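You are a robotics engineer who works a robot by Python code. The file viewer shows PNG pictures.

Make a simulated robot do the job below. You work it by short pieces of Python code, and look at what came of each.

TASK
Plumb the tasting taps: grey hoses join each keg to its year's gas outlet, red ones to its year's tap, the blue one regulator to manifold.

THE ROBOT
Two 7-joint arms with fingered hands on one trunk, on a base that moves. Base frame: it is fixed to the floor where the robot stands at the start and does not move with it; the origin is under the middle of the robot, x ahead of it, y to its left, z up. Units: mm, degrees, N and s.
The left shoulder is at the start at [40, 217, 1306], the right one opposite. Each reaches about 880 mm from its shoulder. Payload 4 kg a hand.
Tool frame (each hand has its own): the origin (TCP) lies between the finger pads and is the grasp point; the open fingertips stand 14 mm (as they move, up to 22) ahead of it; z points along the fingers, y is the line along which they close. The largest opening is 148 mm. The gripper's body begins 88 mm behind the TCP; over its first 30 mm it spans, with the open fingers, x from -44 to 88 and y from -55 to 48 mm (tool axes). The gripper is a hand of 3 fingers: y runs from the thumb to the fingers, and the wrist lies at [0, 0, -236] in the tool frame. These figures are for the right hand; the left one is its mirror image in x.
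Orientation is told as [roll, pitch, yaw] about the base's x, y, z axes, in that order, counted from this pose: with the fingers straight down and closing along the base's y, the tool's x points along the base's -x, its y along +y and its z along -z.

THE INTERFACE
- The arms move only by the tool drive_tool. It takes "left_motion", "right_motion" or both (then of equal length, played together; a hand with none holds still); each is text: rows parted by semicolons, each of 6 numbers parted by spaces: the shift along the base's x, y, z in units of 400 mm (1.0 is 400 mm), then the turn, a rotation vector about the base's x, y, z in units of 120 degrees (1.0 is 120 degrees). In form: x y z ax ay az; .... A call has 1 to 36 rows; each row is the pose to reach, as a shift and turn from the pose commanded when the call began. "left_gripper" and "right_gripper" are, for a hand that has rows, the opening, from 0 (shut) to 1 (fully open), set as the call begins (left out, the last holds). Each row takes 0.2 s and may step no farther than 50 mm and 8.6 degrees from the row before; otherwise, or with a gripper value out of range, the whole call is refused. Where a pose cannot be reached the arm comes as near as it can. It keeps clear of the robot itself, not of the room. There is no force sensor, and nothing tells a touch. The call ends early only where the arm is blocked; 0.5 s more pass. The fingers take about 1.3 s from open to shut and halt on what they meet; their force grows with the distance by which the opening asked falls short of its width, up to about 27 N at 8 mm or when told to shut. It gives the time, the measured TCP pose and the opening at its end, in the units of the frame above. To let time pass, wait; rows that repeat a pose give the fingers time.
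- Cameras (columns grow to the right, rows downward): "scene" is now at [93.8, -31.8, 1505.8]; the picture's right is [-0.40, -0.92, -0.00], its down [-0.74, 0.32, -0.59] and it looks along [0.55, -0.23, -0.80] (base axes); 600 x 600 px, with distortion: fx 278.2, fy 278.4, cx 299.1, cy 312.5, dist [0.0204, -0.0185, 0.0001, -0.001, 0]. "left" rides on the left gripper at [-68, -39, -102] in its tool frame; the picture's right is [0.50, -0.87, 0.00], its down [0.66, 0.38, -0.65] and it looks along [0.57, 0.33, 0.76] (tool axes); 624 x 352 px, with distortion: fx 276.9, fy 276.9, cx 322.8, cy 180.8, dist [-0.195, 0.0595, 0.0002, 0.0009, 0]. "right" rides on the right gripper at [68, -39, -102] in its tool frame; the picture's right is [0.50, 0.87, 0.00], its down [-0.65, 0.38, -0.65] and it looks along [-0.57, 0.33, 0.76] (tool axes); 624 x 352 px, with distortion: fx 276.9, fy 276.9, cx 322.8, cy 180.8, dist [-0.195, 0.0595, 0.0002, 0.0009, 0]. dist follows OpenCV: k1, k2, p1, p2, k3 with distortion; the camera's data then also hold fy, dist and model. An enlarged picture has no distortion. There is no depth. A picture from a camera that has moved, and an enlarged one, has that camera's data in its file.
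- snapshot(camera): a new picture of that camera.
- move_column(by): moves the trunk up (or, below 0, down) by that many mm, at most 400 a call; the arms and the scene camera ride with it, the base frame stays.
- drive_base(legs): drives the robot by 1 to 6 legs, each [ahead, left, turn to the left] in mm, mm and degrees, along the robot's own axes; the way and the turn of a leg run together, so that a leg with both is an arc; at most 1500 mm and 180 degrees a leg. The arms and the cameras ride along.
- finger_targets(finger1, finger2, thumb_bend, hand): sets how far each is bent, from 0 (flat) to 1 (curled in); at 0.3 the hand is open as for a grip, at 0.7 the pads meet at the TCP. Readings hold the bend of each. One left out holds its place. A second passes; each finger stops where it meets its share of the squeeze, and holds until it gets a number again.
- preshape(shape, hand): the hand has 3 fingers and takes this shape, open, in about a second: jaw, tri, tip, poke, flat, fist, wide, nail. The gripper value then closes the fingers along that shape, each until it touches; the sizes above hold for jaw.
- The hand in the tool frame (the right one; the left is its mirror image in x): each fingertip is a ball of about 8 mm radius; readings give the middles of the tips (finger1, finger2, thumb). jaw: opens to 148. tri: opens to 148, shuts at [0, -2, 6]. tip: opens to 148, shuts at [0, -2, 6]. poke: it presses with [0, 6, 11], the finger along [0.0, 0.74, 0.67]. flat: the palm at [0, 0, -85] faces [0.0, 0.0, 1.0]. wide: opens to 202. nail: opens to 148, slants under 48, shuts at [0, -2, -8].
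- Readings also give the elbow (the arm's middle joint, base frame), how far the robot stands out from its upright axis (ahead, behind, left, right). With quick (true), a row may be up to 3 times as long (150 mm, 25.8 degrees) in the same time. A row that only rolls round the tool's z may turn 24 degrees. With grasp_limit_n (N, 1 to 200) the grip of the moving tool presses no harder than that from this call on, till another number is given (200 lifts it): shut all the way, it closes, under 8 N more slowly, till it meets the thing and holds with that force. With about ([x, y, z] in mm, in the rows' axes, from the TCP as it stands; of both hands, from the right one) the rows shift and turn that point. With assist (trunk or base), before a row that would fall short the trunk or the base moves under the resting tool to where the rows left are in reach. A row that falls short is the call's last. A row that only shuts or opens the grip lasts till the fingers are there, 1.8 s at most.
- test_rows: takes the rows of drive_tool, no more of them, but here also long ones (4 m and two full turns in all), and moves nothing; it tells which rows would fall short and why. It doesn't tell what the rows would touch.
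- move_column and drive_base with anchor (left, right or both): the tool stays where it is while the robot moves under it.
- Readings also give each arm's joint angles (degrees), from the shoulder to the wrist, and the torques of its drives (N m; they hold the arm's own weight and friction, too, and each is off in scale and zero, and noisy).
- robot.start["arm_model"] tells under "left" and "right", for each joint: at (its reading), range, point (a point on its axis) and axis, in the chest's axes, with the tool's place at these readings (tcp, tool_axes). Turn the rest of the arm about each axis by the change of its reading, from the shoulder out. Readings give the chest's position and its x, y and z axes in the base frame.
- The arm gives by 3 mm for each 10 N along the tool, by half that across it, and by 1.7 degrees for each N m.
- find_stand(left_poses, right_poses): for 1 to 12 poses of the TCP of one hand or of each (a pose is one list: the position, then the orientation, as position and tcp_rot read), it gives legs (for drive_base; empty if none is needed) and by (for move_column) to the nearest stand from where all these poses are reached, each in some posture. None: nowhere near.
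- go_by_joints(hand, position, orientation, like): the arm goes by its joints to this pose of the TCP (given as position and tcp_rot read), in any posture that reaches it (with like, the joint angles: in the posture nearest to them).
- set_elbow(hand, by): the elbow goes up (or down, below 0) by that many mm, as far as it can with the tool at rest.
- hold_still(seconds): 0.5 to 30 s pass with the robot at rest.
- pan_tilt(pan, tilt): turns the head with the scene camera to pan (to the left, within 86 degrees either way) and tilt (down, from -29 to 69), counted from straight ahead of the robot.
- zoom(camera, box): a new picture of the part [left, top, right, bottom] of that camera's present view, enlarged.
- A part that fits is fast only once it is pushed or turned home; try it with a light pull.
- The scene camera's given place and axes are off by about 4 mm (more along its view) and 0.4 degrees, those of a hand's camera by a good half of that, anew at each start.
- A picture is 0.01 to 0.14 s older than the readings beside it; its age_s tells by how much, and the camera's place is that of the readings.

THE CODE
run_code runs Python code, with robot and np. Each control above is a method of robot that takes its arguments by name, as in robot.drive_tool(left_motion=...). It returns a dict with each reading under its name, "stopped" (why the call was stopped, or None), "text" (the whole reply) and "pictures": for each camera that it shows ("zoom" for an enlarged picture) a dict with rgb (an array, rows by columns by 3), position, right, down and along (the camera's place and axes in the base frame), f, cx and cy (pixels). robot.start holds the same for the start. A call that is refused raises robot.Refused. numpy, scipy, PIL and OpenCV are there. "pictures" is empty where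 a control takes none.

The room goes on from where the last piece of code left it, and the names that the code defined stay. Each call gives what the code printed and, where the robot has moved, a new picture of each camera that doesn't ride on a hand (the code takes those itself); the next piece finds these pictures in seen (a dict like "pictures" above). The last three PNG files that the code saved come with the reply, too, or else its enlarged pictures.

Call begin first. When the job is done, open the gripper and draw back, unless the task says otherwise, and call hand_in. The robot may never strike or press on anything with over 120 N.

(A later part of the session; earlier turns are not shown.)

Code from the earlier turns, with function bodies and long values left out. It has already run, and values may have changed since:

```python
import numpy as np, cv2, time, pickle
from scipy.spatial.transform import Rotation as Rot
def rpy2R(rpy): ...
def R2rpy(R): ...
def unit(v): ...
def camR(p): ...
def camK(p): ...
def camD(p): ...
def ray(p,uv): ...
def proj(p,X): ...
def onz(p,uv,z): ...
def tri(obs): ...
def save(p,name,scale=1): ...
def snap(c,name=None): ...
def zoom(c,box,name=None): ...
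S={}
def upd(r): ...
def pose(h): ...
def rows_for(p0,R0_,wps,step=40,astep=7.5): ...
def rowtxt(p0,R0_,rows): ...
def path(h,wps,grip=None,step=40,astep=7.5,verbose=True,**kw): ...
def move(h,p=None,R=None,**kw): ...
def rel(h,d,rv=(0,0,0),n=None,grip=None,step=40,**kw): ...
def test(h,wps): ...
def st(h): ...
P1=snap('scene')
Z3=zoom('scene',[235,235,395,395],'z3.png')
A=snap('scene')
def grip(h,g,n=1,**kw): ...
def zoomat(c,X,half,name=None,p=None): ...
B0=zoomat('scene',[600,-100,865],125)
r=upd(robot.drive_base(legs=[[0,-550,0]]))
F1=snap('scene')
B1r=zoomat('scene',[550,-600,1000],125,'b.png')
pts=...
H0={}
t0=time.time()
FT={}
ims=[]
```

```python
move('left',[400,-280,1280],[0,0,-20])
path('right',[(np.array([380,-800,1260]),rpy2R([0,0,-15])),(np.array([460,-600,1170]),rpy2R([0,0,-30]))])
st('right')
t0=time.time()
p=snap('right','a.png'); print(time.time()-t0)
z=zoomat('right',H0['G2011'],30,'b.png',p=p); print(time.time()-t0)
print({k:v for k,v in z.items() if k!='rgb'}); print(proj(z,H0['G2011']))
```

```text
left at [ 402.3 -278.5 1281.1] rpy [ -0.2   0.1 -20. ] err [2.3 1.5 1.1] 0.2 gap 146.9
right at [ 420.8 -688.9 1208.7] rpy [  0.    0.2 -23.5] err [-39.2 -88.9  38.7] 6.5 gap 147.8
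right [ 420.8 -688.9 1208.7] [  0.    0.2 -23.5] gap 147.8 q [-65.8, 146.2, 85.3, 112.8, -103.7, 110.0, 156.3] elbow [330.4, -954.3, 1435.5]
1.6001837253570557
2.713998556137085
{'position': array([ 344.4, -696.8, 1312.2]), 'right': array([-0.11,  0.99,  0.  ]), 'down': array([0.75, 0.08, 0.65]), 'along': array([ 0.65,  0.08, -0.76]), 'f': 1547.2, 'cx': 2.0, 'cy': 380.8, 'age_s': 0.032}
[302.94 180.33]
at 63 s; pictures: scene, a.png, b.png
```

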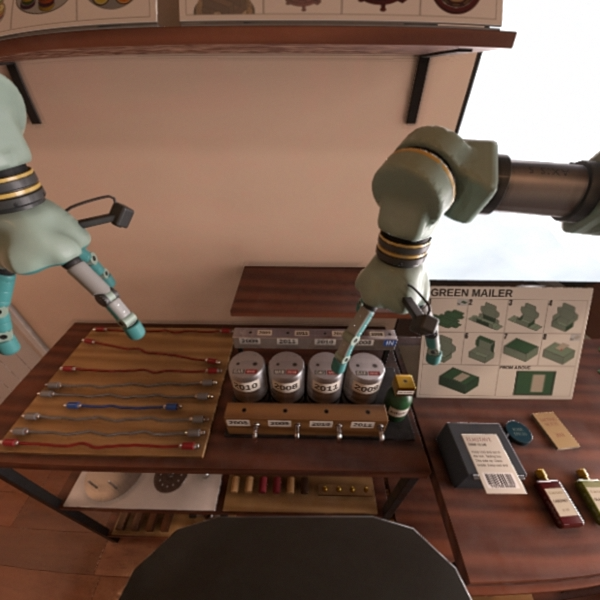

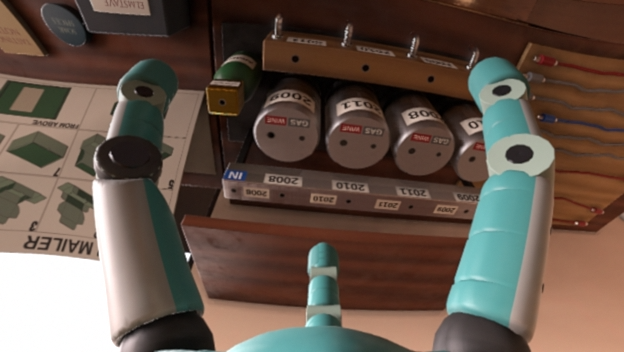

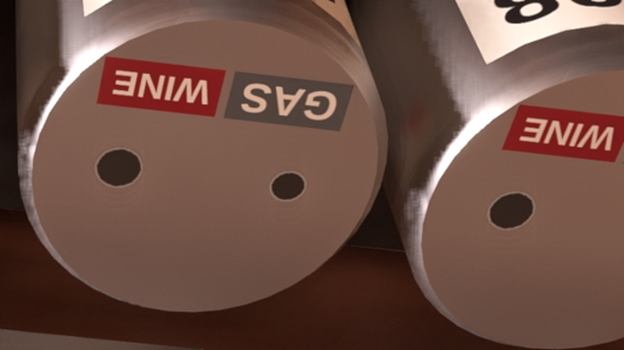

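```python
lib3 = r'''
from scipy.optimize import least_squares
AM={h:{k:np.array(v,float) for k,v in robot.start['arm_model'][h].items()} for h in('left','right')}
for h in AM:
    AM[h]['axis']/=np.linalg.norm(AM[h]['axis'],axis=1)[:,None]
    u,s_,vt=np.linalg.svd(AM[h]['tool_axes'].T); AM[h]['R']=u@vt
def rodr(a,t):
    K=np.array([[0,-a[2],a[1]],[a[2],0,-a[0]],[-a[1],a[0],0]]); return np.eye(3)+np.sin(t)*K+(1-np.cos(t))*K@K
def fkc(h,q):
    m=AM[h];R=np.eye(3);t=np.zeros(3);P=[];A=[]
    for i in range(7):
        P.append(R@m['point'][i]+t);A.append(R@m['axis'][i])
        Ri=rodr(m['axis'][i],np.radians(q[i]-m['at'][i]))
        t=t+R@(m['point'][i]-Ri@m['point'][i]);R=R@Ri
    return R@m['tcp']+t,R@m['R'],np.array(P),np.array(A)
def chest():
    u,s_,vt=np.linalg.svd(np.array(S['chest axes']).T); return np.array(S['chest position'],float),u@vt
def fk(h,q,ch=None):
    c,C=chest() if ch is None else ch
    p,R,P,A=fkc(h,q); return C@p+c,C@R,P@C.T+c
def ik(h,p,R,q0,ch=None,it=60,center=0.0):
    c,C=chest() if ch is None else ch
    p=C.T@(np.array(p,float)-c);R=C.T@R
    lo,hi=AM[h]['range'].T; q=np.clip(np.array(q0,float),lo+1,hi-1); mid=(lo+hi)/2; half=(hi-lo)/2
    for k in range(it):
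        pp,RR,P,A=fkc(h,q)
        e=np.r_[(p-pp)/300,Rot.from_matrix(R@RR.T).as_rotvec()]
        n=np.linalg.norm(e)
        if n<3e-4 and (center==0 or k>it*0.6): break
        J=np.vstack([np.cross(A,pp-P).T/300,A.T])
        Ji=J.T@np.linalg.inv(J@J.T+(1e-4+0.05*n*n)*np.eye(6))
        dq=Ji@e
        if center and k<it*0.6: dq+=(np.eye(7)-Ji@J)@(-center*((q-mid)/half)**5)
        m=np.abs(dq).max()
        if m>0.4: dq*=0.4/m
        q=np.clip(q+np.degrees(dq),lo+1,hi-1)
    return q,n*300
def margin(h,q):
    lo,hi=AM[h]['range'].T; return np.minimum(q-lo,hi-q).min()
def iks(h,p,R,ch=None,n=25,seed=0):
    rng=np.random.default_rng(seed);lo,hi=AM[h]['range'].T;out=[]
    for i in range(n):
        q,e=ik(h,p,R,rng.uniform(lo,hi)*0.8,ch,it=100,center=0.5)
        if e<1 and not any(np.abs(q-o).max()<20 for o in out): out.append(q)
    out.sort(key=lambda q:-margin(h,q)); return out
def show_iks(h,p,R,ch=None,k=5):
    o=iks(h,p,R,ch)
    for q in o[:k]: print('  ',np.round(q),'margin',round(margin(h,q)),'elbow',np.round(fk(h,q,ch)[2][3]))
    return o
def gbj(h,p,R,like=None):
    a=dict(hand=h,position=[float(x) for x in p],orientation=[float(x) for x in R2rpy(R)])
    if like is not None: a['like']=[float(x) for x in like]
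    r=upd(robot.go_by_joints(**a)); st(h); return r
'''
open('lib3.py','w').write(lib3); exec(lib3)
for h in('left','right'):
    p,R,P=fk(h,S[h+'_joint angles']); print(p-pose(h)[0],R2rpy(R),P[3],S[h+'_elbow'])
    print(np.linalg.norm(P[3]-P[1]),np.linalg.norm(P[5]-P[3]))
t0=time.time()
o=show_iks('right',[460,-600,1170],rpy2R([0,0,-30]))
o=show_iks('right',[460,-600,1170],rpy2R([0,0,30]))
o=show_iks('left',[460,-520,1170],rpy2R([0,0,-150]))
print(time.time()-t0)
```

```text
[-4.3   1.4   2.02] [ -0.21  -0.16 -19.95] [ 229.31  -61.33 1444.49] [231.5, -67.3, 1448.1]
366.41763075904885 279.35176419164327
[-3.28  1.92  3.3 ] [  0.02  -0.07 -23.55] [ 333.51 -953.18 1434.67] [330.4, -954.3, 1435.5]
366.3834976040369 279.4065637077087
   [ 107.   19.  -96.  100.  140. -106.   53.] margin 24 elbow [ 380. -868. 1409.]
   [ 101.   19.  -87.  100. -117.  116.  162.] margin 10 elbow [ 387. -868. 1377.]
   [ 111.   19. -101.  100. -102.  100.  107.] margin 42 elbow [ 374. -865. 1428.]
   [ 107.   19.  -95.  100.  140. -106.   -7.] margin 24 elbow [ 380. -868. 1409.]
   [ 108.   19.  -96.   99.  140. -106.   53.] margin 24 elbow [ 380. -252. 1408.]
   [ 102.   19.  -87.   99. -117.  116.  162.] margin 10 elbow [ 388. -252. 1377.]
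6.819324254989624
at 63 s; pictures: none, as the robot has not moved
```

```python
print('upper shelf',tri([(P1,(370,52)),(F1,(513,33))]),tri([(P1,(369,60)),(F1,(510,47))]))
TH=50.
def graspR(a,n,th=None):
    th=np.radians(TH if th is None else th)
    a=unit(a);n=np.array(n,float);n=unit(n-a*(n@a))
    z=np.cos(th)*n+np.sin(th)*a; y=-np.cos(th)*a+np.sin(th)*n
    return np.array([np.cross(y,z),y,z]).T
def hvec(deg): return np.array([np.cos(np.radians(deg)),np.sin(np.radians(deg)),0])
DN=np.array([0,0,-1.])
for cz in [1305,1150]:
    ch=(np.array([60,-100,cz]),np.eye(3))
    for x in [410,600,790]:
        print('pick',cz,x); o=show_iks('right',[x,-310,875],graspR([0,-1,0],DN),ch,3)
    ch=(np.array([0,-500,cz]),np.eye(3))
    for P in [[615,-620,1050],[455,-620,960]]:
        print('ins',cz,P); o=show_iks('right',P,graspR(DN,hvec(0)),ch,3)
```

```text
upper shelf (array([ 623.44, -845.89, 1572.74]), array([0.86, 0.86])) (array([ 625.78, -848.94, 1558.12]), array([0.99, 0.99]))
pick 1305 410
   [  78.    7. -132.  101. -144.  124.  151.] margin 15 elbow [ 448. -336. 1211.]
   [   2.  -21.  -12.  101.  -22. -136.  -48.] margin 2 elbow [ 140. -177.  970.]
   [  2. -21. -12. 101.  55. 136.  30.] margin 2 elbow [ 141. -177.  970.]
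pick 1305 600
   [  76.   -1. -132.   52. -139.  113.  115.] margin 15 elbow [ 445. -283. 1201.]
   [ 38. -15.  -9.  52.  77. 131.  52.] margin 8 elbow [ 334. -213. 1048.]
   [  38.  -16.   -9.   52.   -8. -131.  -33.] margin 7 elbow [ 334. -213. 1048.]
pick 1305 790
ins 1305 [615, -620, 1050]
   [  70.   30.  -76.  105.   68. -102.  102.] margin 39 elbow [ 348. -873. 1200.]
   [ 100.   27. -119.  105. -152.   72. -103.] margin 12 elbow [ 371. -854. 1352.]
   [ 35. -14.  -3. 105. 122. 125. 136.] margin 9 elbow [ 265. -626. 1034.]
ins 1305 [455, -620, 960]
   [  11.    6.  -27.  131.   38. -129.   71.] margin 13 elbow [ 133. -738.  954.]
   [  21.   20.  -43.  131.   49. -131.   95.] margin 13 elbow [ 185. -823.  990.]
   [  5. -11. -13. 131. 122. 121. 140.] margin 12 elbow [  97. -638.  953.]
pick 1150 410
   [  99.    9. -127.  119. -130.  128.  150.] margin 20 elbow [ 458. -350. 1191.]
   [ 103.    6. -132.  119.  138. -119.   56.] margin 15 elbow [ 456. -332. 1213.]
pick 1150 600
   [  94.    7. -124.   74.  132. -133.   24.] margin 23 elbow [ 461. -331. 1161.]
   [  98.    3. -133.   74. -131.  121.  114.] margin 14 elbow [ 460. -313. 1184.]
pick 1150 790
ins 1150 [615, -620, 1050]
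   [  99.   31.  -88.  105.   92. -100.  106.] margin 39 elbow [ 359. -878. 1203.]
   [ 118.   28. -115.  105. -131.   75. -117.] margin 32 elbow [ 338. -861. 1296.]
   [ 56. -22.   5. 105.  83. 161.  96.] margin 1 elbow [ 334. -581.  986.]
ins 1150 [455, -620, 960]
   [ 113.   28. -121.  141. -158.   95.  -88.] margin 3 elbow [ 348. -863. 1271.]
   [  97.   33. -102.  141.   88. -114.  147.] margin 3 elbow [ 355. -891. 1188.]
at 63 s; pictures: none, as the robot has not moved
```

```python
move('right',[340,-800,1220],[0,0,-10]); st('right')
Rr=graspR(DN,hvec(0),70)
o=show_iks('right',[400,-760,1200],Rr)
q,e=ik('right',[400,-760,1200],Rr,[99,31,-88,105,92,-100,106],center=0.5,it=100); print(q,e)
ql,e=ik('left',[400,-360,1200],Rr,[99,31,-88,105,92,-100,106],center=0.5,it=100); print(ql,e)
```

```text
right at [ 340.1 -804.7 1222.9] rpy [  0.1   0.1 -10.2] err [ 0.1 -4.7  2.9] 0.2 gap 147.8
right [ 340.1 -804.7 1222.9] [  0.1   0.1 -10.2] gap 147.8 q [-46.4, 125.4, 69.6, 130.3, -94.5, 105.4, 137.5] elbow [216.3, -1056.1, 1460.6]
   [ 122.   49. -102.  137. -117.   99. -124.] margin 7 elbow [  263. -1033.  1439.]
   [ -36.  138.   49.  137. -104.   72. -115.] margin 7 elbow [  225. -1000.  1528.]
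   [ 122.   49. -102.  137.  124.  -99.  117.] margin 7 elbow [  264. -1033.  1438.]
   [-36. 138.  49. 137. 116. -72. 105.] margin 7 elbow [  225. -1001.  1527.]
[ 121.54   49.51 -101.35  136.92  123.84  -99.5   117.11] 6.760343614026545e-06
[ 121.86   48.83 -101.62  136.79  123.95  -99.37  117.4 ] 6.668938686340849e-06
at 65 s; pictures: scene
```

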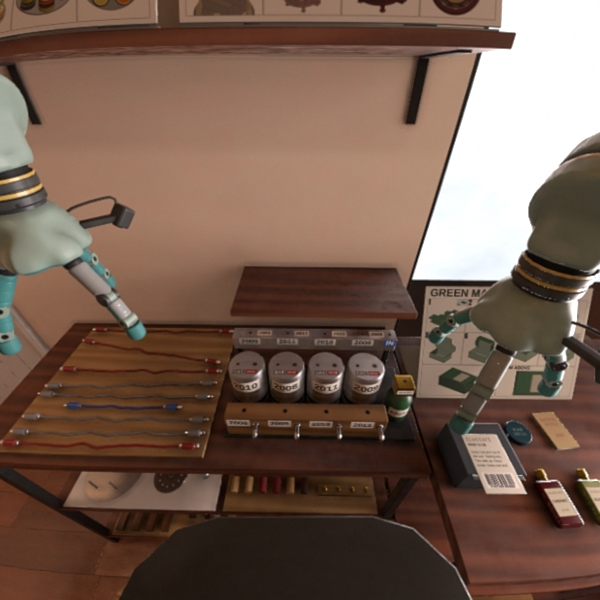

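```python
print(onz(A,(465,228),0),onz(A,(520,390),0),onz(A,(525,102),900))
def jpath(h,q1,n=8):
    q0=np.array(S[h+'_joint angles'])
    for s in np.linspace(0,1,n+1):
        p,R,P=fk(h,q0+(q1-q0)*s); print(np.round(p),'wrist',np.round(P[5]),'elbow',np.round(P[3]))
Rv=rpy2R([0,0,30])
qr,e=ik('right',[400,-760,1200],Rv,[110,30,-100,110,140,-100,0],center=0.5,it=100); print(qr,e)
jpath('right',qr)
Rl=rpy2R([0,0,150])
ql,e=ik('left',[400,-360,1200],Rl,qr,center=0.5,it=100); print(ql,e)
jpath('left',ql)
```

```text
[-1182.75 -2097.45     0.  ] [-1140.99  -710.51     0.  ] [-1085.35 -2061.26   900.  ]
[ 118.73   45.52 -101.9   119.5   145.67 -106.83  -14.46] 4.5845247315190355e-06
[ 335. -803. 1225.] wrist [ 335. -803. 1461.] elbow [  217. -1056.  1460.]
[ 316. -769. 1266.] wrist [ 316. -883. 1472.] elbow [  135. -1095.  1457.]
[ 345. -747. 1359.] wrist [ 294. -954. 1459.] elbow [   76. -1123.  1414.]
[ 407. -795. 1451.] wrist [ 288. -997. 1423.] elbow [   59. -1138.  1350.]
[ 486. -862. 1460.] wrist [ 309. -999. 1386.] elbow [   85. -1139.  1293.]
[ 554. -849. 1384.] wrist [ 348. -962. 1368.] elbow [  144. -1124.  1266.]
[ 556. -765. 1286.] wrist [ 384. -896. 1378.] elbow [  214. -1097.  1283.]
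[ 485. -717. 1211.] wrist [ 401. -821. 1405.] elbow [  268. -1059.  1344.]
[ 400. -760. 1200.] wrist [ 400. -760. 1436.] elbow [  285. -1015.  1434.]
[ 118.88   44.94 -101.99  119.35  145.8  -106.8   -14.19] 4.61207273600757e-06
[ 396. -275. 1282.] wrist [ 395. -273. 1518.] elbow [ 229.  -61. 1444.]
[ 377. -382. 1294.] wrist [ 398. -285. 1508.] elbow [ 236.  -66. 1444.]
[ 361. -483. 1359.] wrist [ 400. -297. 1498.] elbow [ 244.  -71. 1443.]
[ 390. -540. 1448.] wrist [ 401. -308. 1488.] elbow [ 251.  -77. 1442.]
[ 469. -544. 1495.] wrist [ 402. -319. 1478.] elbow [ 258.  -82. 1441.]
[ 550. -513. 1455.] wrist [ 402. -330. 1467.] elbow [ 266.  -88. 1440.]
[ 569. -466. 1349.] wrist [ 402. -340. 1457.] elbow [ 273.  -93. 1438.]
[ 505. -415. 1245.] wrist [ 401. -350. 1446.] elbow [ 280.  -99. 1436.]
[ 400. -360. 1200.] wrist [ 400. -360. 1436.] elbow [ 287. -105. 1434.]
at 65 s; pictures: none, as the robot has not moved
```

```python
upd(robot.drive_base(legs=[[-250,0,0]])); print(S['robot x, y, heading'])
d=np.array([S['chest position'][0]-4,0,0])
try:
    gbj('right',np.array([400,-780,1200])+d,Rv,qr)
except robot.Refused as e: print('R',e)
try:
    gbj('left',np.array([400,-340,1200])+d,Rl,ql)
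except robot.Refused as e: print('L',e)
print(S['chest position'])
```

```text
[-242.7, -560.6, 0.3]
right [ 158.2 -780.2 1199.6] [-0.2  0.  29.8] gap 147.8 q [119.3, 48.7, -101.8, 120.6, 146.4, -108.8, -14.7] elbow [34.2, -1032.0, 1428.8]
left [ 159.3 -340.7 1199.5] [ -0.1  -0.1 149.8] gap 146.9 q [119.6, 48.2, -102.5, 120.0, 146.2, -108.2, -16.4] elbow [26.9, -92.8, 1429.6]
[-237.5, -562.6, 1304.3]
at 82 s; pictures: scene
```

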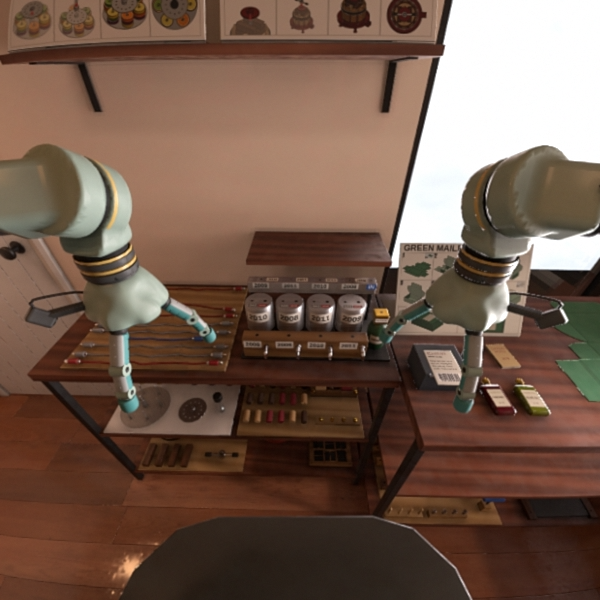

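```python
print('table2 corner',onz(seen['scene'],(425,448),860),onz(seen['scene'],(30,376),855),onz(seen['scene'],(403,385),855))
upd(robot.drive_base(legs=[[245,0,0]])); print(S['robot x, y, heading'])
def find_hole(p,X,rad,tol=7.0):
    uv=proj(p,X); d=(np.array(X)-p['position'])@p['along']
    if d<30: return None
    s=p['f']/d; w=int((rad+tol)*s*1.2)+3
    Hh,W=p['rgb'].shape[:2]
    x0,y0=int(uv[0])-w,int(uv[1])-w
    if uv[0]<8 or uv[1]<8 or uv[0]>W-8 or uv[1]>Hh-8: return None
    xa,ya,xb,yb=max(0,x0),max(0,y0),min(W,x0+2*w),min(Hh,y0+2*w)
    g=p['rgb'][ya:yb,xa:xb].astype(np.float32).mean(2); k=4
    g=cv2.resize(cv2.GaussianBlur(g,(0,0),0.7),None,fx=k,fy=k,interpolation=cv2.INTER_CUBIC)
    v=unit(np.array(X)-p['position']); ar=np.pi*(rad*s*k)**2*abs(v[2])/(v@p['along'])
    best=None; lo=np.percentile(g,1); hi=np.percentile(g,80)
    for fr in (0.5,0.35,0.65,0.2):
        m=(g<lo+fr*(hi-lo)).astype(np.uint8)
        cs,_=cv2.findContours(m,cv2.RETR_LIST,cv2.CHAIN_APPROX_NONE)
        for c in cs:
            a=cv2.contourArea(c)
            if len(c)<12 or a<0.55*ar or a>1.6*ar: continue
            if c[:,0,0].min()<1 or c[:,0,1].min()<1 or c[:,0,0].max()>g.shape[1]-2 or c[:,0,1].max()>g.shape[0]-2: continue
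            (cx,cy),(A_,B_),an=cv2.fitEllipse(c)
            t=np.radians(an); Q=(c[:,0]-[cx,cy])@np.array([[np.cos(t),-np.sin(t)],[np.sin(t),np.cos(t)]])
            res=np.std(np.hypot(Q[:,0]/(A_/2),Q[:,1]/(B_/2)))
            c0=np.array([(cx+.5)/k-.5+xa,(cy+.5)/k-.5+ya])
            if res<0.045 and np.linalg.norm(c0-uv)<tol*s and (best is None or res<best[2]): best=(c0,max(A_,B_)/k/s,res)
        if best: break
    return best
RAD={k:(5.2 if k[0] in'WT' else 4.0) for k in H0}
OBS=[]
def survey(h,targets,half=60,tag=''):
    p=snap(h); out=[]
    for X in targets:
        z=zoomat(h,X,half,p=p); im=z['rgb'].copy(); n=[]
        for k in H0:
            b=find_hole(z,H0[k],RAD[k])
            if b is not None:
                OBS.append(dict(cam=h,view=(h,S['t']),p={a:b_ for a,b_ in z.items() if a!='rgb'},k=k,uv=b[0],dia=b[1],tcp=pose(h if h!='scene' else 'right'))); n.append(k)
                cv2.circle(im,(int(round(b[0][0])),int(round(b[0][1]))),2,(0,255,0),-1)
        print(n); out.append(im)
    return out
move('right',[470,-680,1150],[0,0,0]); upd(robot.hold_still(seconds=0.5))
ims=survey('right',[[540,-650,1000],[540,-520,1000]],70)
move('right',[480,-680,1130],graspR(DN,hvec(40),65)); upd(robot.hold_still(seconds=0.5)); st('right')
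ims+=survey('right',[[560,-650,1000],[540,-520,1000]],70)
save(np.vstack([np.hstack(ims[:2]),np.hstack(ims[2:])]),'a.png')
```

```text
table2 corner [ 166.11 -854.67  860.  ] [370.02 228.41 855.  ] [ 343.95 -854.34  855.  ]
[-3.9, -557.7, -0.4]
right at [ 473.  -681.3 1150.3] rpy [ 0.   0.1 -0.1] err [ 3.  -1.3  0.3] 0.1 gap 147.8
['M2008', 'G2008', 'W2008', 'G2011', 'W2011', 'G2009', 'W2009', 'T2009']
['M2011', 'M2010', 'G2010', 'W2010', 'G2008', 'W2008', 'G2011', 'W2011']
right at [ 481.6 -681.  1128.6] rpy [ 25.    0.2 -49.7] err [ 1.6 -1.  -1.4] 0.4 gap 147.8
right [ 481.6 -680.8 1128.5] [ 24.9   0.3 -49.6] gap 147.8 q [110.3, 42.2, -108.8, 122.6, 102.0, -68.6, 61.5] elbow [308.7, -1004.2, 1395.4]
['M2010', 'W2008', 'G2011', 'W2011', 'G2009', 'W2009']
['W2010', 'G2008', 'W2008', 'G2011', 'W2011']
at 90 s; pictures: scene, a.png
```

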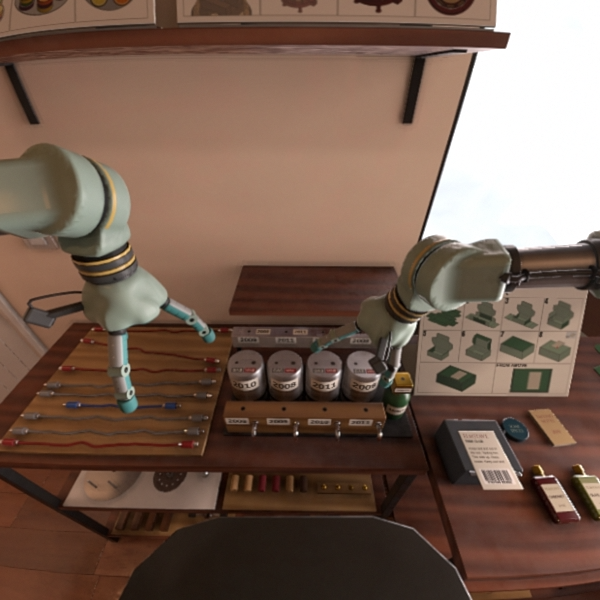

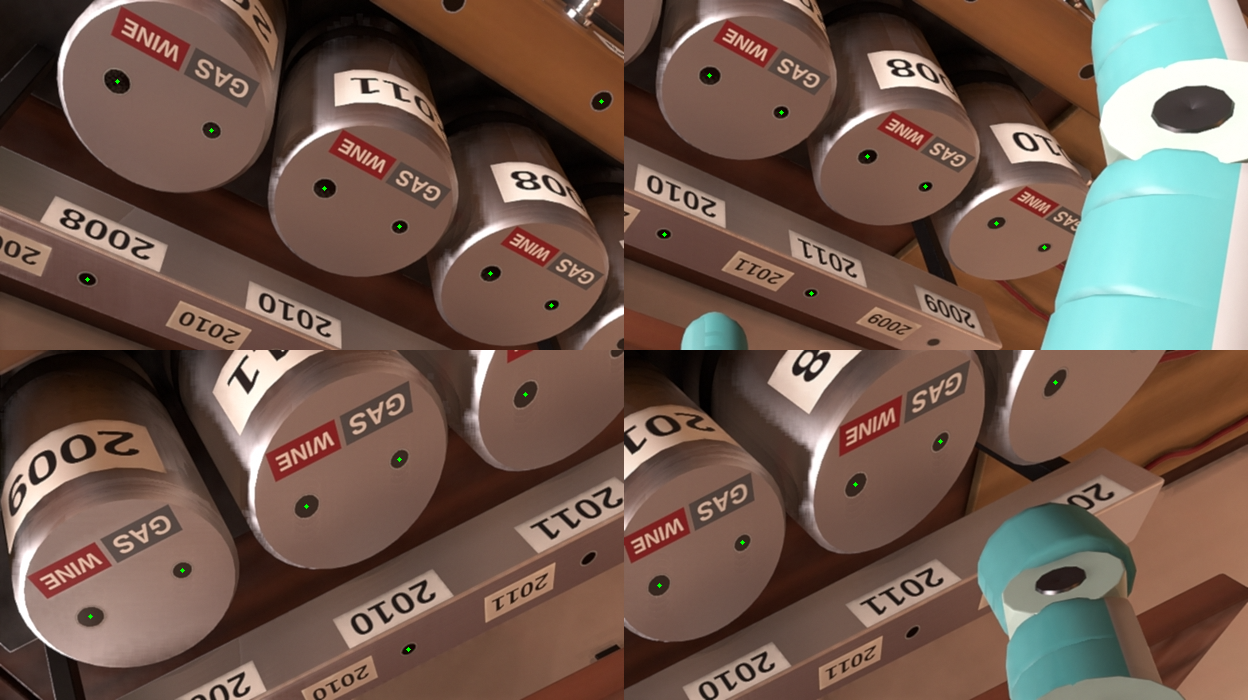

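```python
import inspect
src_fix=True
_old=find_hole
def find_hole(p,X,rad,tol=7.0):
    b=_old(p,X,rad,tol)
    if b is None: b=_old(p,X,rad,tol*0.55)
    return b
def view(h,P,R,targets,half=70):
    move(h,P,R); upd(robot.hold_still(seconds=0.5)); return survey(h,targets,half)
ims=view('right',[520,-790,1140],rpy2R([0,0,-30]),[[560,-770,1010],[520,-700,1000]])
ims+=view('right',[480,-740,1120],rpy2R([0,0,45]),[[470,-680,960],[560,-680,1010]])
ims+=view('right',[500,-620,1140],rpy2R([0,0,90]),[[470,-560,960],[500,-680,980]])
ims+=view('right',[540,-620,1140],rpy2R([0,0,20]),[[590,-560,1020],[500,-500,980]])
st('right')
move('right',[450,-800,1180],[0,0,20])
save(np.vstack([np.hstack(ims[i:i+2]) for i in range(0,8,2)]),'a.png')
ims=view('left',[480,-440,1140],rpy2R([0,0,180]),[[560,-480,1010],[520,-600,1000]])
ims+=view('left',[490,-430,1130],graspR(DN,hvec(-40),65),[[570,-450,1010],[560,-580,1010]])
ims+=view('left',[520,-430,1140],rpy2R([0,0,135]),[[470,-480,960],[570,-480,1010]])
ims+=view('left',[500,-520,1140],rpy2R([0,0,90]),[[470,-600,960],[500,-460,980]])
ims+=view('left',[520,-530,1140],rpy2R([0,0,190]),[[590,-600,1020],[520,-690,1000]])
move('left',[450,-340,1180],[0,0,160]); st('left')
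save(np.vstack([np.hstack(ims[i:i+2]) for i in range(0,10,2)]),'b.png')
```

```text
right at [ 518.1 -788.3 1139.7] rpy [  0.3  -0.4 -30.1] err [-1.9  1.7 -0.3] 0.5 gap 147.8
['M2008', 'MIN', 'G2009', 'W2009']
['G2009', 'W2009', 'REG']
right at [ 479.5 -741.7 1120.4] rpy [ 0.  -0.2 45.1] err [-0.5 -1.7  0.4] 0.2 gap 147.8
['W2011', 'G2009', 'W2009', 'T2010', 'T2011']
['M2010', 'M2008', 'G2011', 'W2011', 'G2009', 'W2009', 'T2010']
right at [ 500.5 -618.9 1142.2] rpy [ 0.   0.3 89.9] err [0.5 1.1 2.2] 0.3 gap 147.8
['W2010', 'G2008', 'W2008', 'G2011', 'T2008', 'T2009', 'T2010']
['W2008', 'G2011', 'W2011', 'T2009', 'T2010']
right at [ 541.5 -620.9 1137.3] rpy [-0.1 -0.3 20. ] err [ 1.5 -0.9 -2.7] 0.3 gap 147.8
['M2011', 'M2010', 'G2010', 'W2010', 'G2008', 'W2008']
['W2010', 'G2008', 'W2008', 'G2011', 'T2008', 'T2009']
right [ 541.7 -620.8 1137.3] [-0.1 -0.3 20. ] gap 147.8 q [106.0, 16.1, -103.2, 81.5, 137.4, -100.9, -16.3] elbow [379.5, -850.7, 1395.0]
right at [ 447.7 -796.2 1179.4] rpy [ 0.1  0.3 20. ] err [-2.3  3.8 -0.6] 0.3 gap 147.8
left at [ 478.7 -442.8 1141.1] rpy [   0.    -0.1 -180.1] err [-1.3 -2.8  1.1] 0.1 gap 146.9
['M2009', 'M2011', 'G2010', 'W2010', 'G2008', 'W2008', 'G2011']
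['M2011', 'M2010', 'W2010', 'G2008', 'W2008', 'G2011', 'W2011', 'T2010']
left at [ 491.8 -428.3 1131. ] rpy [  24.9   -0.2 -130. ] err [1.8 1.7 1. ] 0.2 gap 146.9
['M2009', 'M2011', 'G2010', 'W2010', 'G2008']
['M2011', 'M2008', 'W2010', 'G2008', 'W2008', 'G2011']
left at [ 519.  -430.4 1139.1] rpy [  0.1   0.2 135.2] err [-1.  -0.4 -0.9] 0.3 gap 146.9
['G2010', 'W2010', 'G2008', 'T2008', 'T2009']
['M2009', 'M2011', 'G2010', 'W2010', 'G2008', 'W2008', 'T2009', 'T2010']
left at [ 498.7 -518.7 1140.4] rpy [ 0.3 -0.2 90.2] err [-1.3  1.3  0.4] 0.4 gap 146.9
['G2011', 'G2009', 'T2010', 'T2011']
['G2011']
left at [ 522.3 -530.7 1138. ] rpy [  -0.4    0.  -170.4] err [ 2.3 -0.7 -2. ] 0.6 gap 146.9
['W2008', 'G2011', 'W2011', 'G2009']
['G2011', 'W2011', 'G2009']
left at [ 449.7 -339.4 1184.8] rpy [  0.    0.2 160.1] err [-0.3  0.6  4.8] 0.2 gap 146.9
left [ 449.7 -339.4 1184.8] [  0.    0.2 160.1] gap 146.9 q [119.5, 44.9, -109.3, 110.3, 141.6, -102.4, -16.7] elbow [284.4, -108.7, 1436.2]
at 121 s; pictures: scene, a.png, b.png
```

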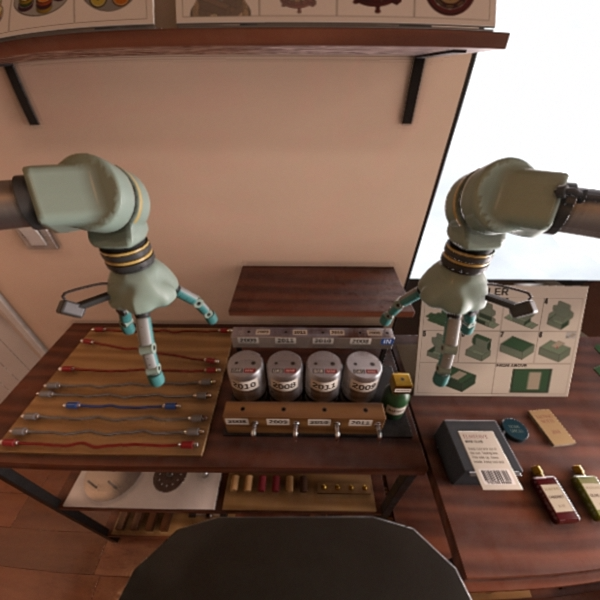

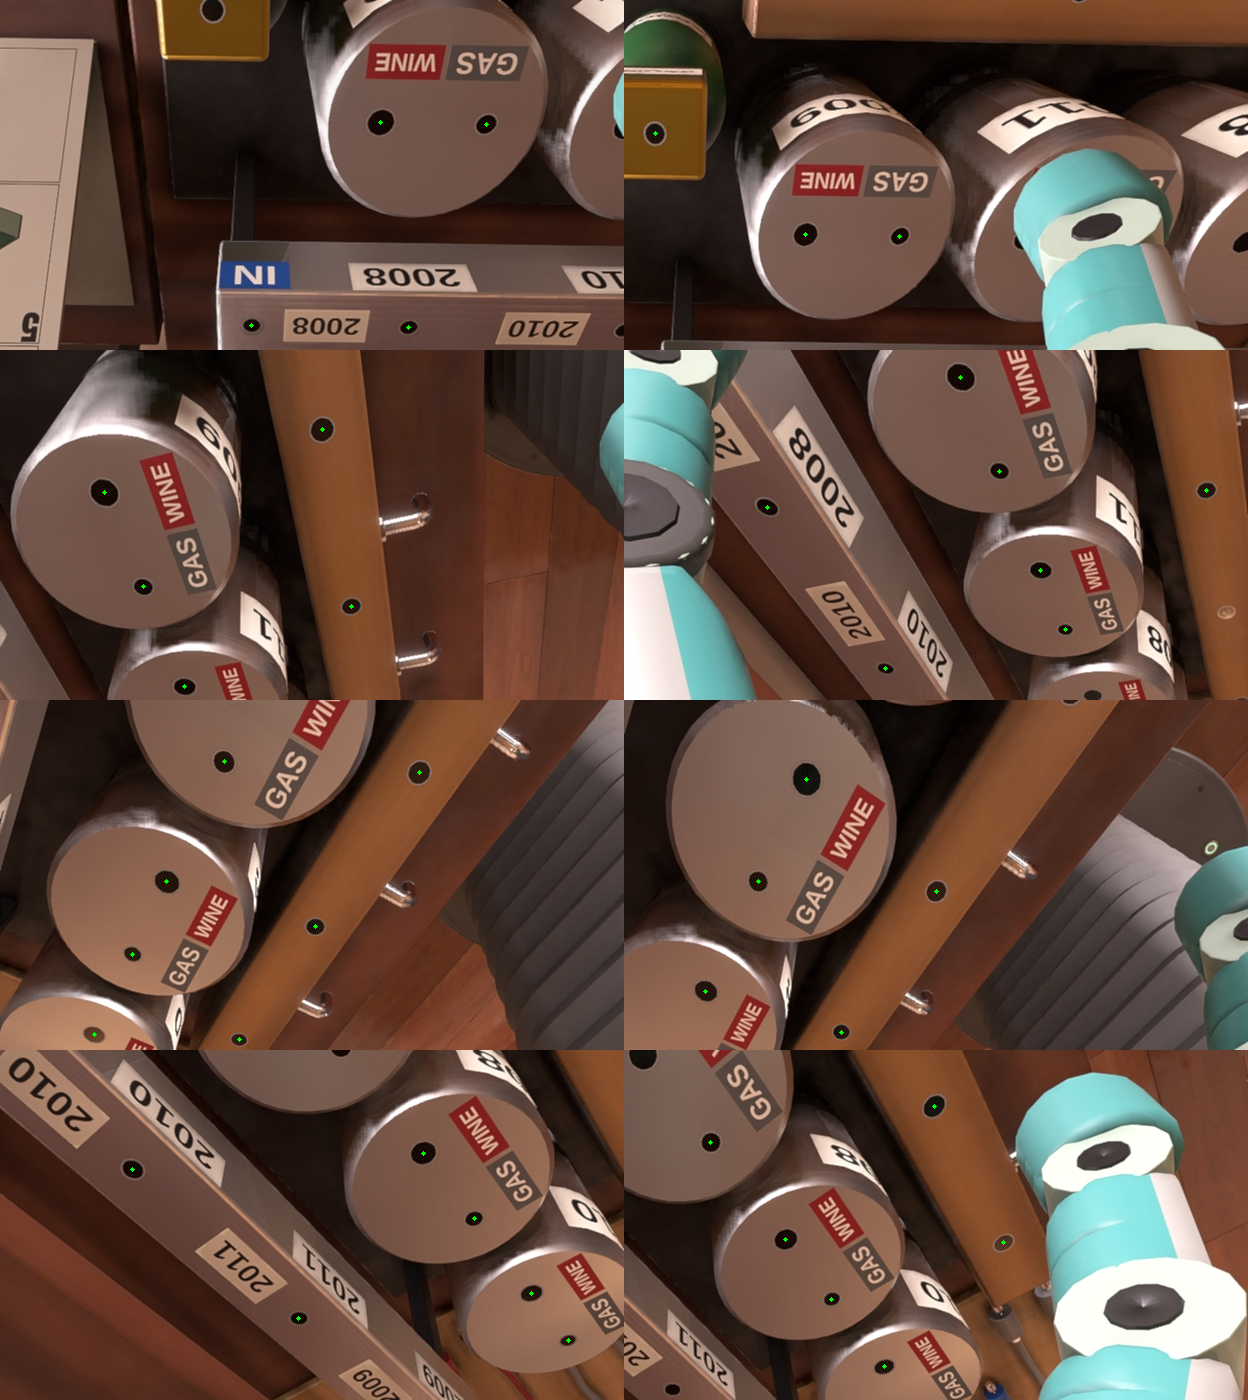

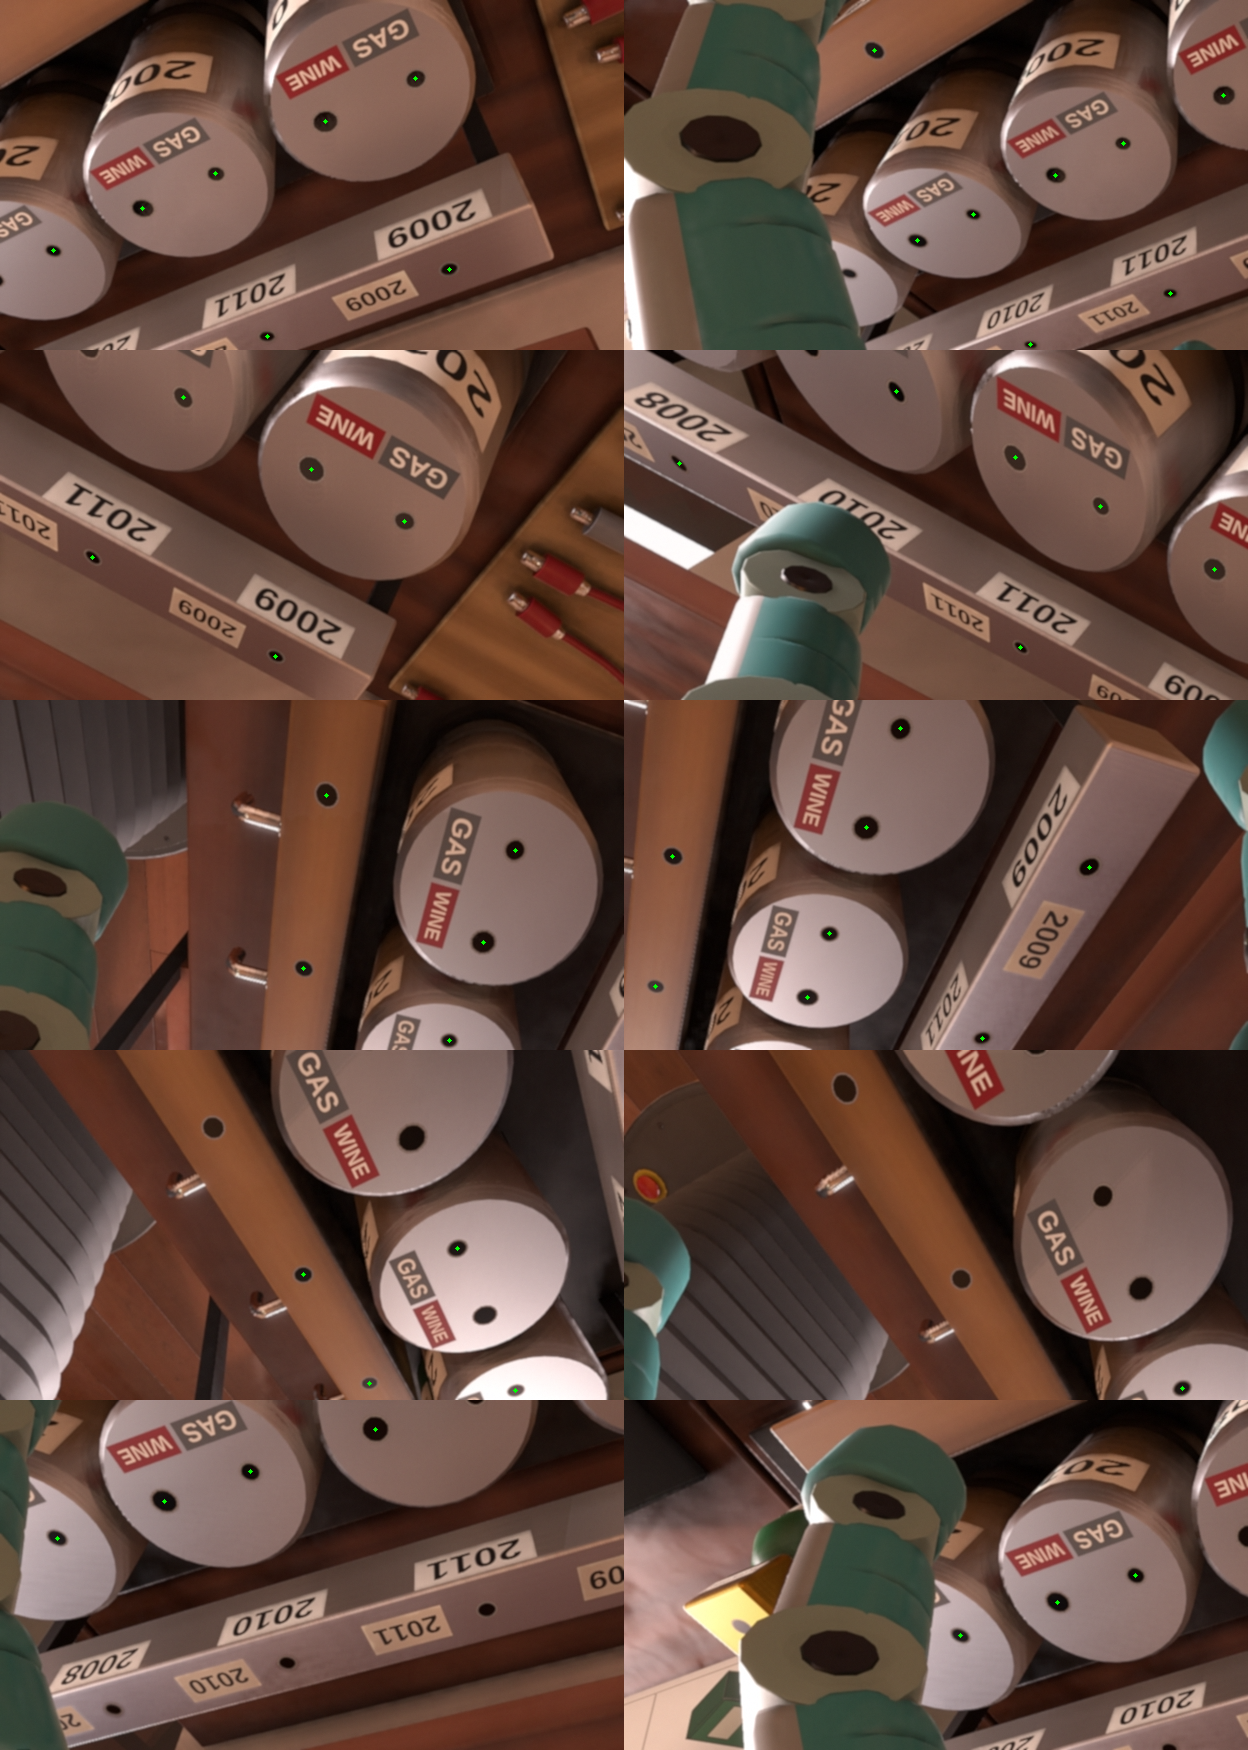

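```python
ims=survey('scene',[[540,-500,1000],[540,-700,1000]],55)
keys=list(H0); cams=['left','right','scene']
views=sorted(set(o['view'] for o in OBS))
def corr(p,c):
    q=dict(p); M=camR(p); q['position']=np.array(p['position'])+M.T@c[:3]
    M2=Rot.from_rotvec(np.radians(c[3:6])).as_matrix().T@M
    q['right'],q['down'],q['along']=M2; return q
for o in OBS: o['M']=camR(o['p'])
def resid(x,split=False):
    C=x[:18].reshape(3,6);Hs=x[18:18+54].reshape(-1,3);V=x[72:].reshape(-1,6)
    out=[]
    RR={v:(Rot.from_rotvec(np.radians(C[cams.index(v[0]),3:]+V[i,3:])).as_matrix().T,C[cams.index(v[0]),:3]+V[i,:3]) for i,v in enumerate(views)}
    for o in OBS:
        Rm,t=RR[o['view']];p=o['p']
        Y=Rm@(o['M']@(Hs[keys.index(o['k'])]-p['position'])-t)
        out+=[(p['f']*Y[0]/Y[2]+p['cx']-o['uv'][0])/0.4,(p['f']*Y[1]/Y[2]+p['cy']-o['uv'][1])/0.4]
    if split: return np.array(out).reshape(-1,2)*0.4
    return np.r_[out,(C/np.array([[2.5]*3+[.25]*3]*2+[[5]*3+[.4]*3])).ravel(),(V/([0.3]*3+[0.07]*3)).ravel(),((Hs-np.array([H0[k] for k in keys]))/20).ravel()]
x0=np.r_[np.zeros(18),np.array([H0[k] for k in keys]).ravel(),np.zeros(6*len(views))]
sol=least_squares(resid,x0,loss='soft_l1')
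x=sol.x; CC={c:x[6*i:6*i+6] for i,c in enumerate(cams)}; H={k:x[18+3*i:21+3*i] for i,k in enumerate(keys)}
print(CC); e=resid(x,True); print('rms px',np.sqrt((e**2).mean()),np.abs(e).max())
for k in keys: print(k,H[k],sum(o['k']==k for o in OBS),np.round(np.median([o['dia'] for o in OBS if o['k']==k]),1))
print(x[72:].reshape(-1,6))
```

```text
['M2009', 'M2011', 'M2010', 'G2010', 'W2010', 'G2008', 'W2008', 'G2011', 'T2008', 'T2009', 'T2010']
['M2010', 'M2008', 'MIN', 'G2011', 'W2011', 'G2009', 'W2009', 'T2010', 'T2011', 'REG']
{'left': array([ 0.16,  0.16, -1.82,  0.15, -0.01, -0.03]), 'right': array([-0.21, -0.51, -1.94, -0.07, -0.17,  0.21]), 'scene': array([ 2.55, -3.27, -1.15, -0.02,  0.25,  0.18])}
rms px 0.08892716141378922 0.2808110770571943
M2009 [ 619.28 -442.39 1033.88] 4 7.0
M2011 [ 617.3  -536.61 1033.63] 8 6.9
M2010 [ 615.17 -630.84 1033.64] 7 6.9
M2008 [ 613.12 -724.97 1033.57] 5 7.3
MIN [ 611.61 -793.11 1033.6 ] 2 7.6
G2010 [ 539.5  -420.59 1008.75] 7 7.4
W2010 [ 538.65 -460.67 1008.63] 12 9.8
G2008 [ 537.47 -514.8  1008.71] 13 7.3
W2008 [ 536.59 -554.9  1008.58] 14 9.8
G2011 [ 535.42 -609.03 1008.6 ] 17 7.3
W2011 [ 534.56 -649.13 1008.55] 11 10.0
G2009 [ 533.39 -703.26 1008.64] 10 7.8
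W2009 [ 532.51 -743.31 1008.5 ] 7 10.2
T2008 [ 457.83 -438.86  943.6 ] 4 10.0
T2009 [ 455.83 -533.02  943.49] 7 9.4
T2010 [ 453.83 -627.19  943.41] 9 9.6
T2011 [ 451.85 -721.36  943.28] 3 9.9
REG [ 495.14 -805.59 1000.31] 2 7.4
[[ 0.06  0.83  0.3  -0.12 -0.01  0.02]
 [ 0.13 -0.   -0.36  0.01 -0.01 -0.01]
 [-0.28  0.23 -0.15 -0.09 -0.03 -0.02]
 [-0.02 -0.27  0.02  0.09  0.    0.  ]
 [ 0.05 -0.49  0.12  0.11  0.06  0.  ]
 [-0.02 -0.06  0.32  0.03 -0.01 -0.01]
 [-0.   -0.13  0.64 -0.01 -0.05  0.05]
 [-0.17  0.17  0.06 -0.04 -0.04  0.  ]
 [ 0.21  0.09 -0.27 -0.02  0.05 -0.  ]
 [-0.33  0.12 -0.28 -0.01 -0.03 -0.02]
 [ 0.32 -0.22 -0.2   0.05  0.09  0.  ]
 [ 0.01 -0.01 -0.   -0.    0.01  0.01]]
at 121 s; pictures: 175_zoom.png, 176_zoom.png
```

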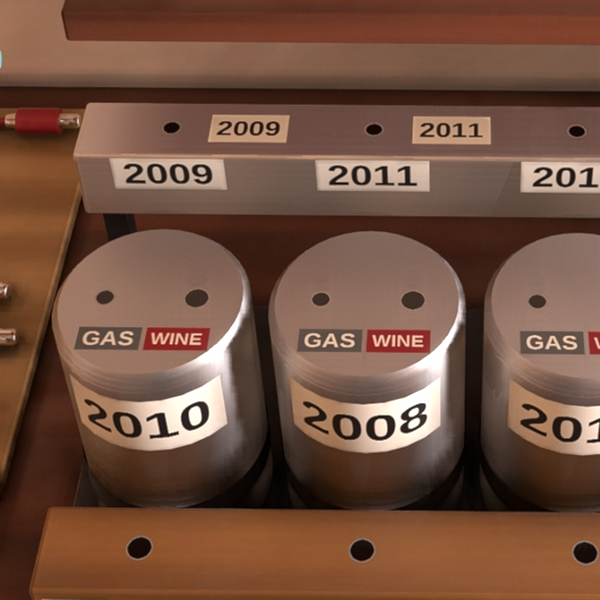

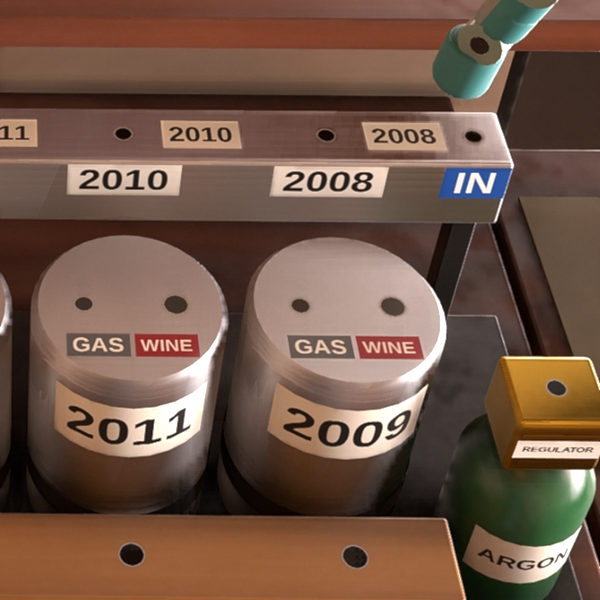

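```python
pickle.dump(dict(CC=CC,H=H),open('cal.pkl','wb'))
def snap(c,name=None):
    p=corr(robot.snapshot(camera=c)['pictures'][c],CC[c])
    if name: save(p,name)
    return p
def zoom(c,box,name=None):
    p=corr(robot.zoom(camera=c,box=[float(b) for b in box])['pictures']['zoom'],CC[c])
    if name: save(p,name)
    return p
cs=lambda p: corr(p,CC['scene'])
for a,b in [((34,194),(95,181)),((34,211),(97,193)),((421,6),(545,185))]: print(tri([(cs(Z3),a),(cs(B1r),b)]))
for k in ['M2009','M2008','T2008']: print(k,tri([(cs(Z3),pts[k][0]),(cs(B1r),pts[k][1])]),H[k])
upd(robot.drive_base(legs=[[0,460,0]])); print(S['robot x, y, heading'])
upd(robot.pan_tilt(pan=0,tilt=50))
st('left');st('right')
BB=zoomat('scene',[560,-100,865],135,'a.png')
```

```text
(array([ 625.19, -400.77, 1097.59]), array([0.93, 0.93]))
(array([ 626.7 , -399.87, 1081.44]), array([0.16, 0.16]))
(array([ 619.9 , -849.61, 1094.9 ]), array([0.61, 0.61]))
M2009 (array([ 615.77, -442.8 , 1036.6 ]), array([0.19, 0.19])) [ 619.28 -442.39 1033.88]
M2008 (array([ 608.47, -722.04, 1037.74]), array([0.19, 0.19])) [ 613.12 -724.97 1033.57]
T2008 (array([ 456.47, -439.73,  944.81]), array([0.28, 0.28])) [ 457.83 -438.86  943.6 ]
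[-2.6, -101.5, -0.6]
left [ 455.7  117.3 1183.7] [  0.    0.2 159.6] gap 146.9 q [119.5, 44.8, -109.4, 110.4, 141.6, -102.4, -16.6] elbow [290.4, 349.2, 1436.2]
right [ 450.1 -339.7 1180.4] [ 0.1  0.3 19.5] gap 147.8 q [116.0, 46.4, -105.2, 109.9, 141.9, -106.6, -15.7] elbow [280.8, -566.6, 1419.8]
at 125 s; pictures: scene, a.png
```

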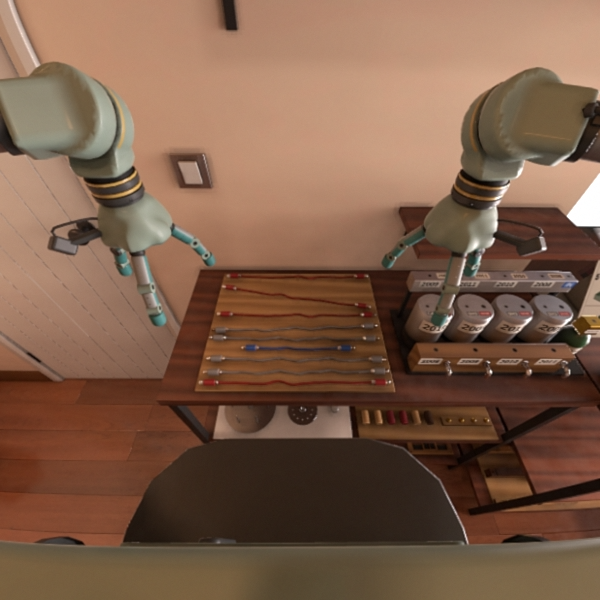

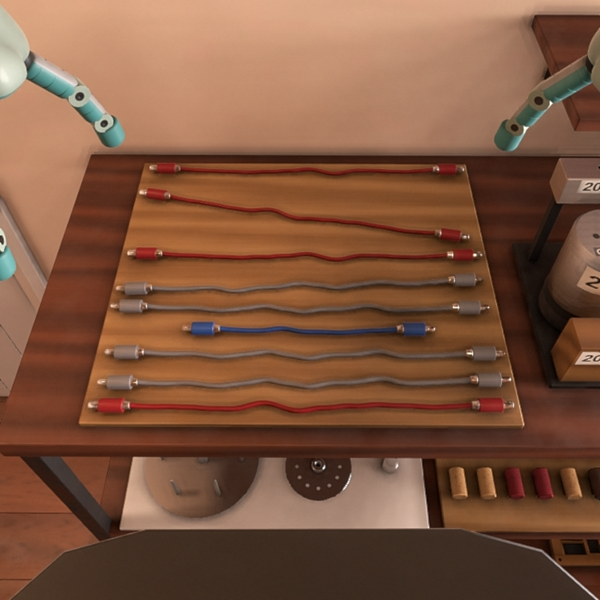

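```python
for uv in [(490,405),(487,380),(484,353),(413,329),(466,308),(463,280),(110,406),(120,382),(126,352),(203,328)]: print(onz(BB,uv,873))
path('right',[(np.array([450,-260,1120]),rpy2R([0,0,0])),(np.array([450,-260,960]),rpy2R([0,0,-30]))],grip=0.6); upd(robot.hold_still(seconds=0.5)); st('right')
p=snap('right','a.png')
Va=zoomat('right',[425,-300,873],36,'b.png',p=p)
```

```text
[ 409.11 -311.17  873.  ]
[ 439.84 -313.97  873.  ]
[ 475.05 -317.47  873.  ]
[ 509.68 -237.79  873.  ]
[ 539.24 -307.61  873.  ]
[ 582.75 -311.49  873.  ]
[415.19 110.91 873.  ]
[444.51 105.05 873.  ]
[483.61 104.92 873.  ]
[515.45  17.17 873.  ]
right at [ 448.8 -261.1  960.7] rpy [ -0.3   0.2 -29.8] err [-1.2 -1.1  0.7] 0.4 gap 89.1
right [ 449.1 -261.1  960.4] [ -0.3   0.2 -29.8] gap 89.1 q [94.2, 32.9, -117.1, 109.4, 106.8, -77.5, 37.7] elbow [351.8, -498.9, 1317.9]
at 128 s; pictures: scene, a.png, b.png
```

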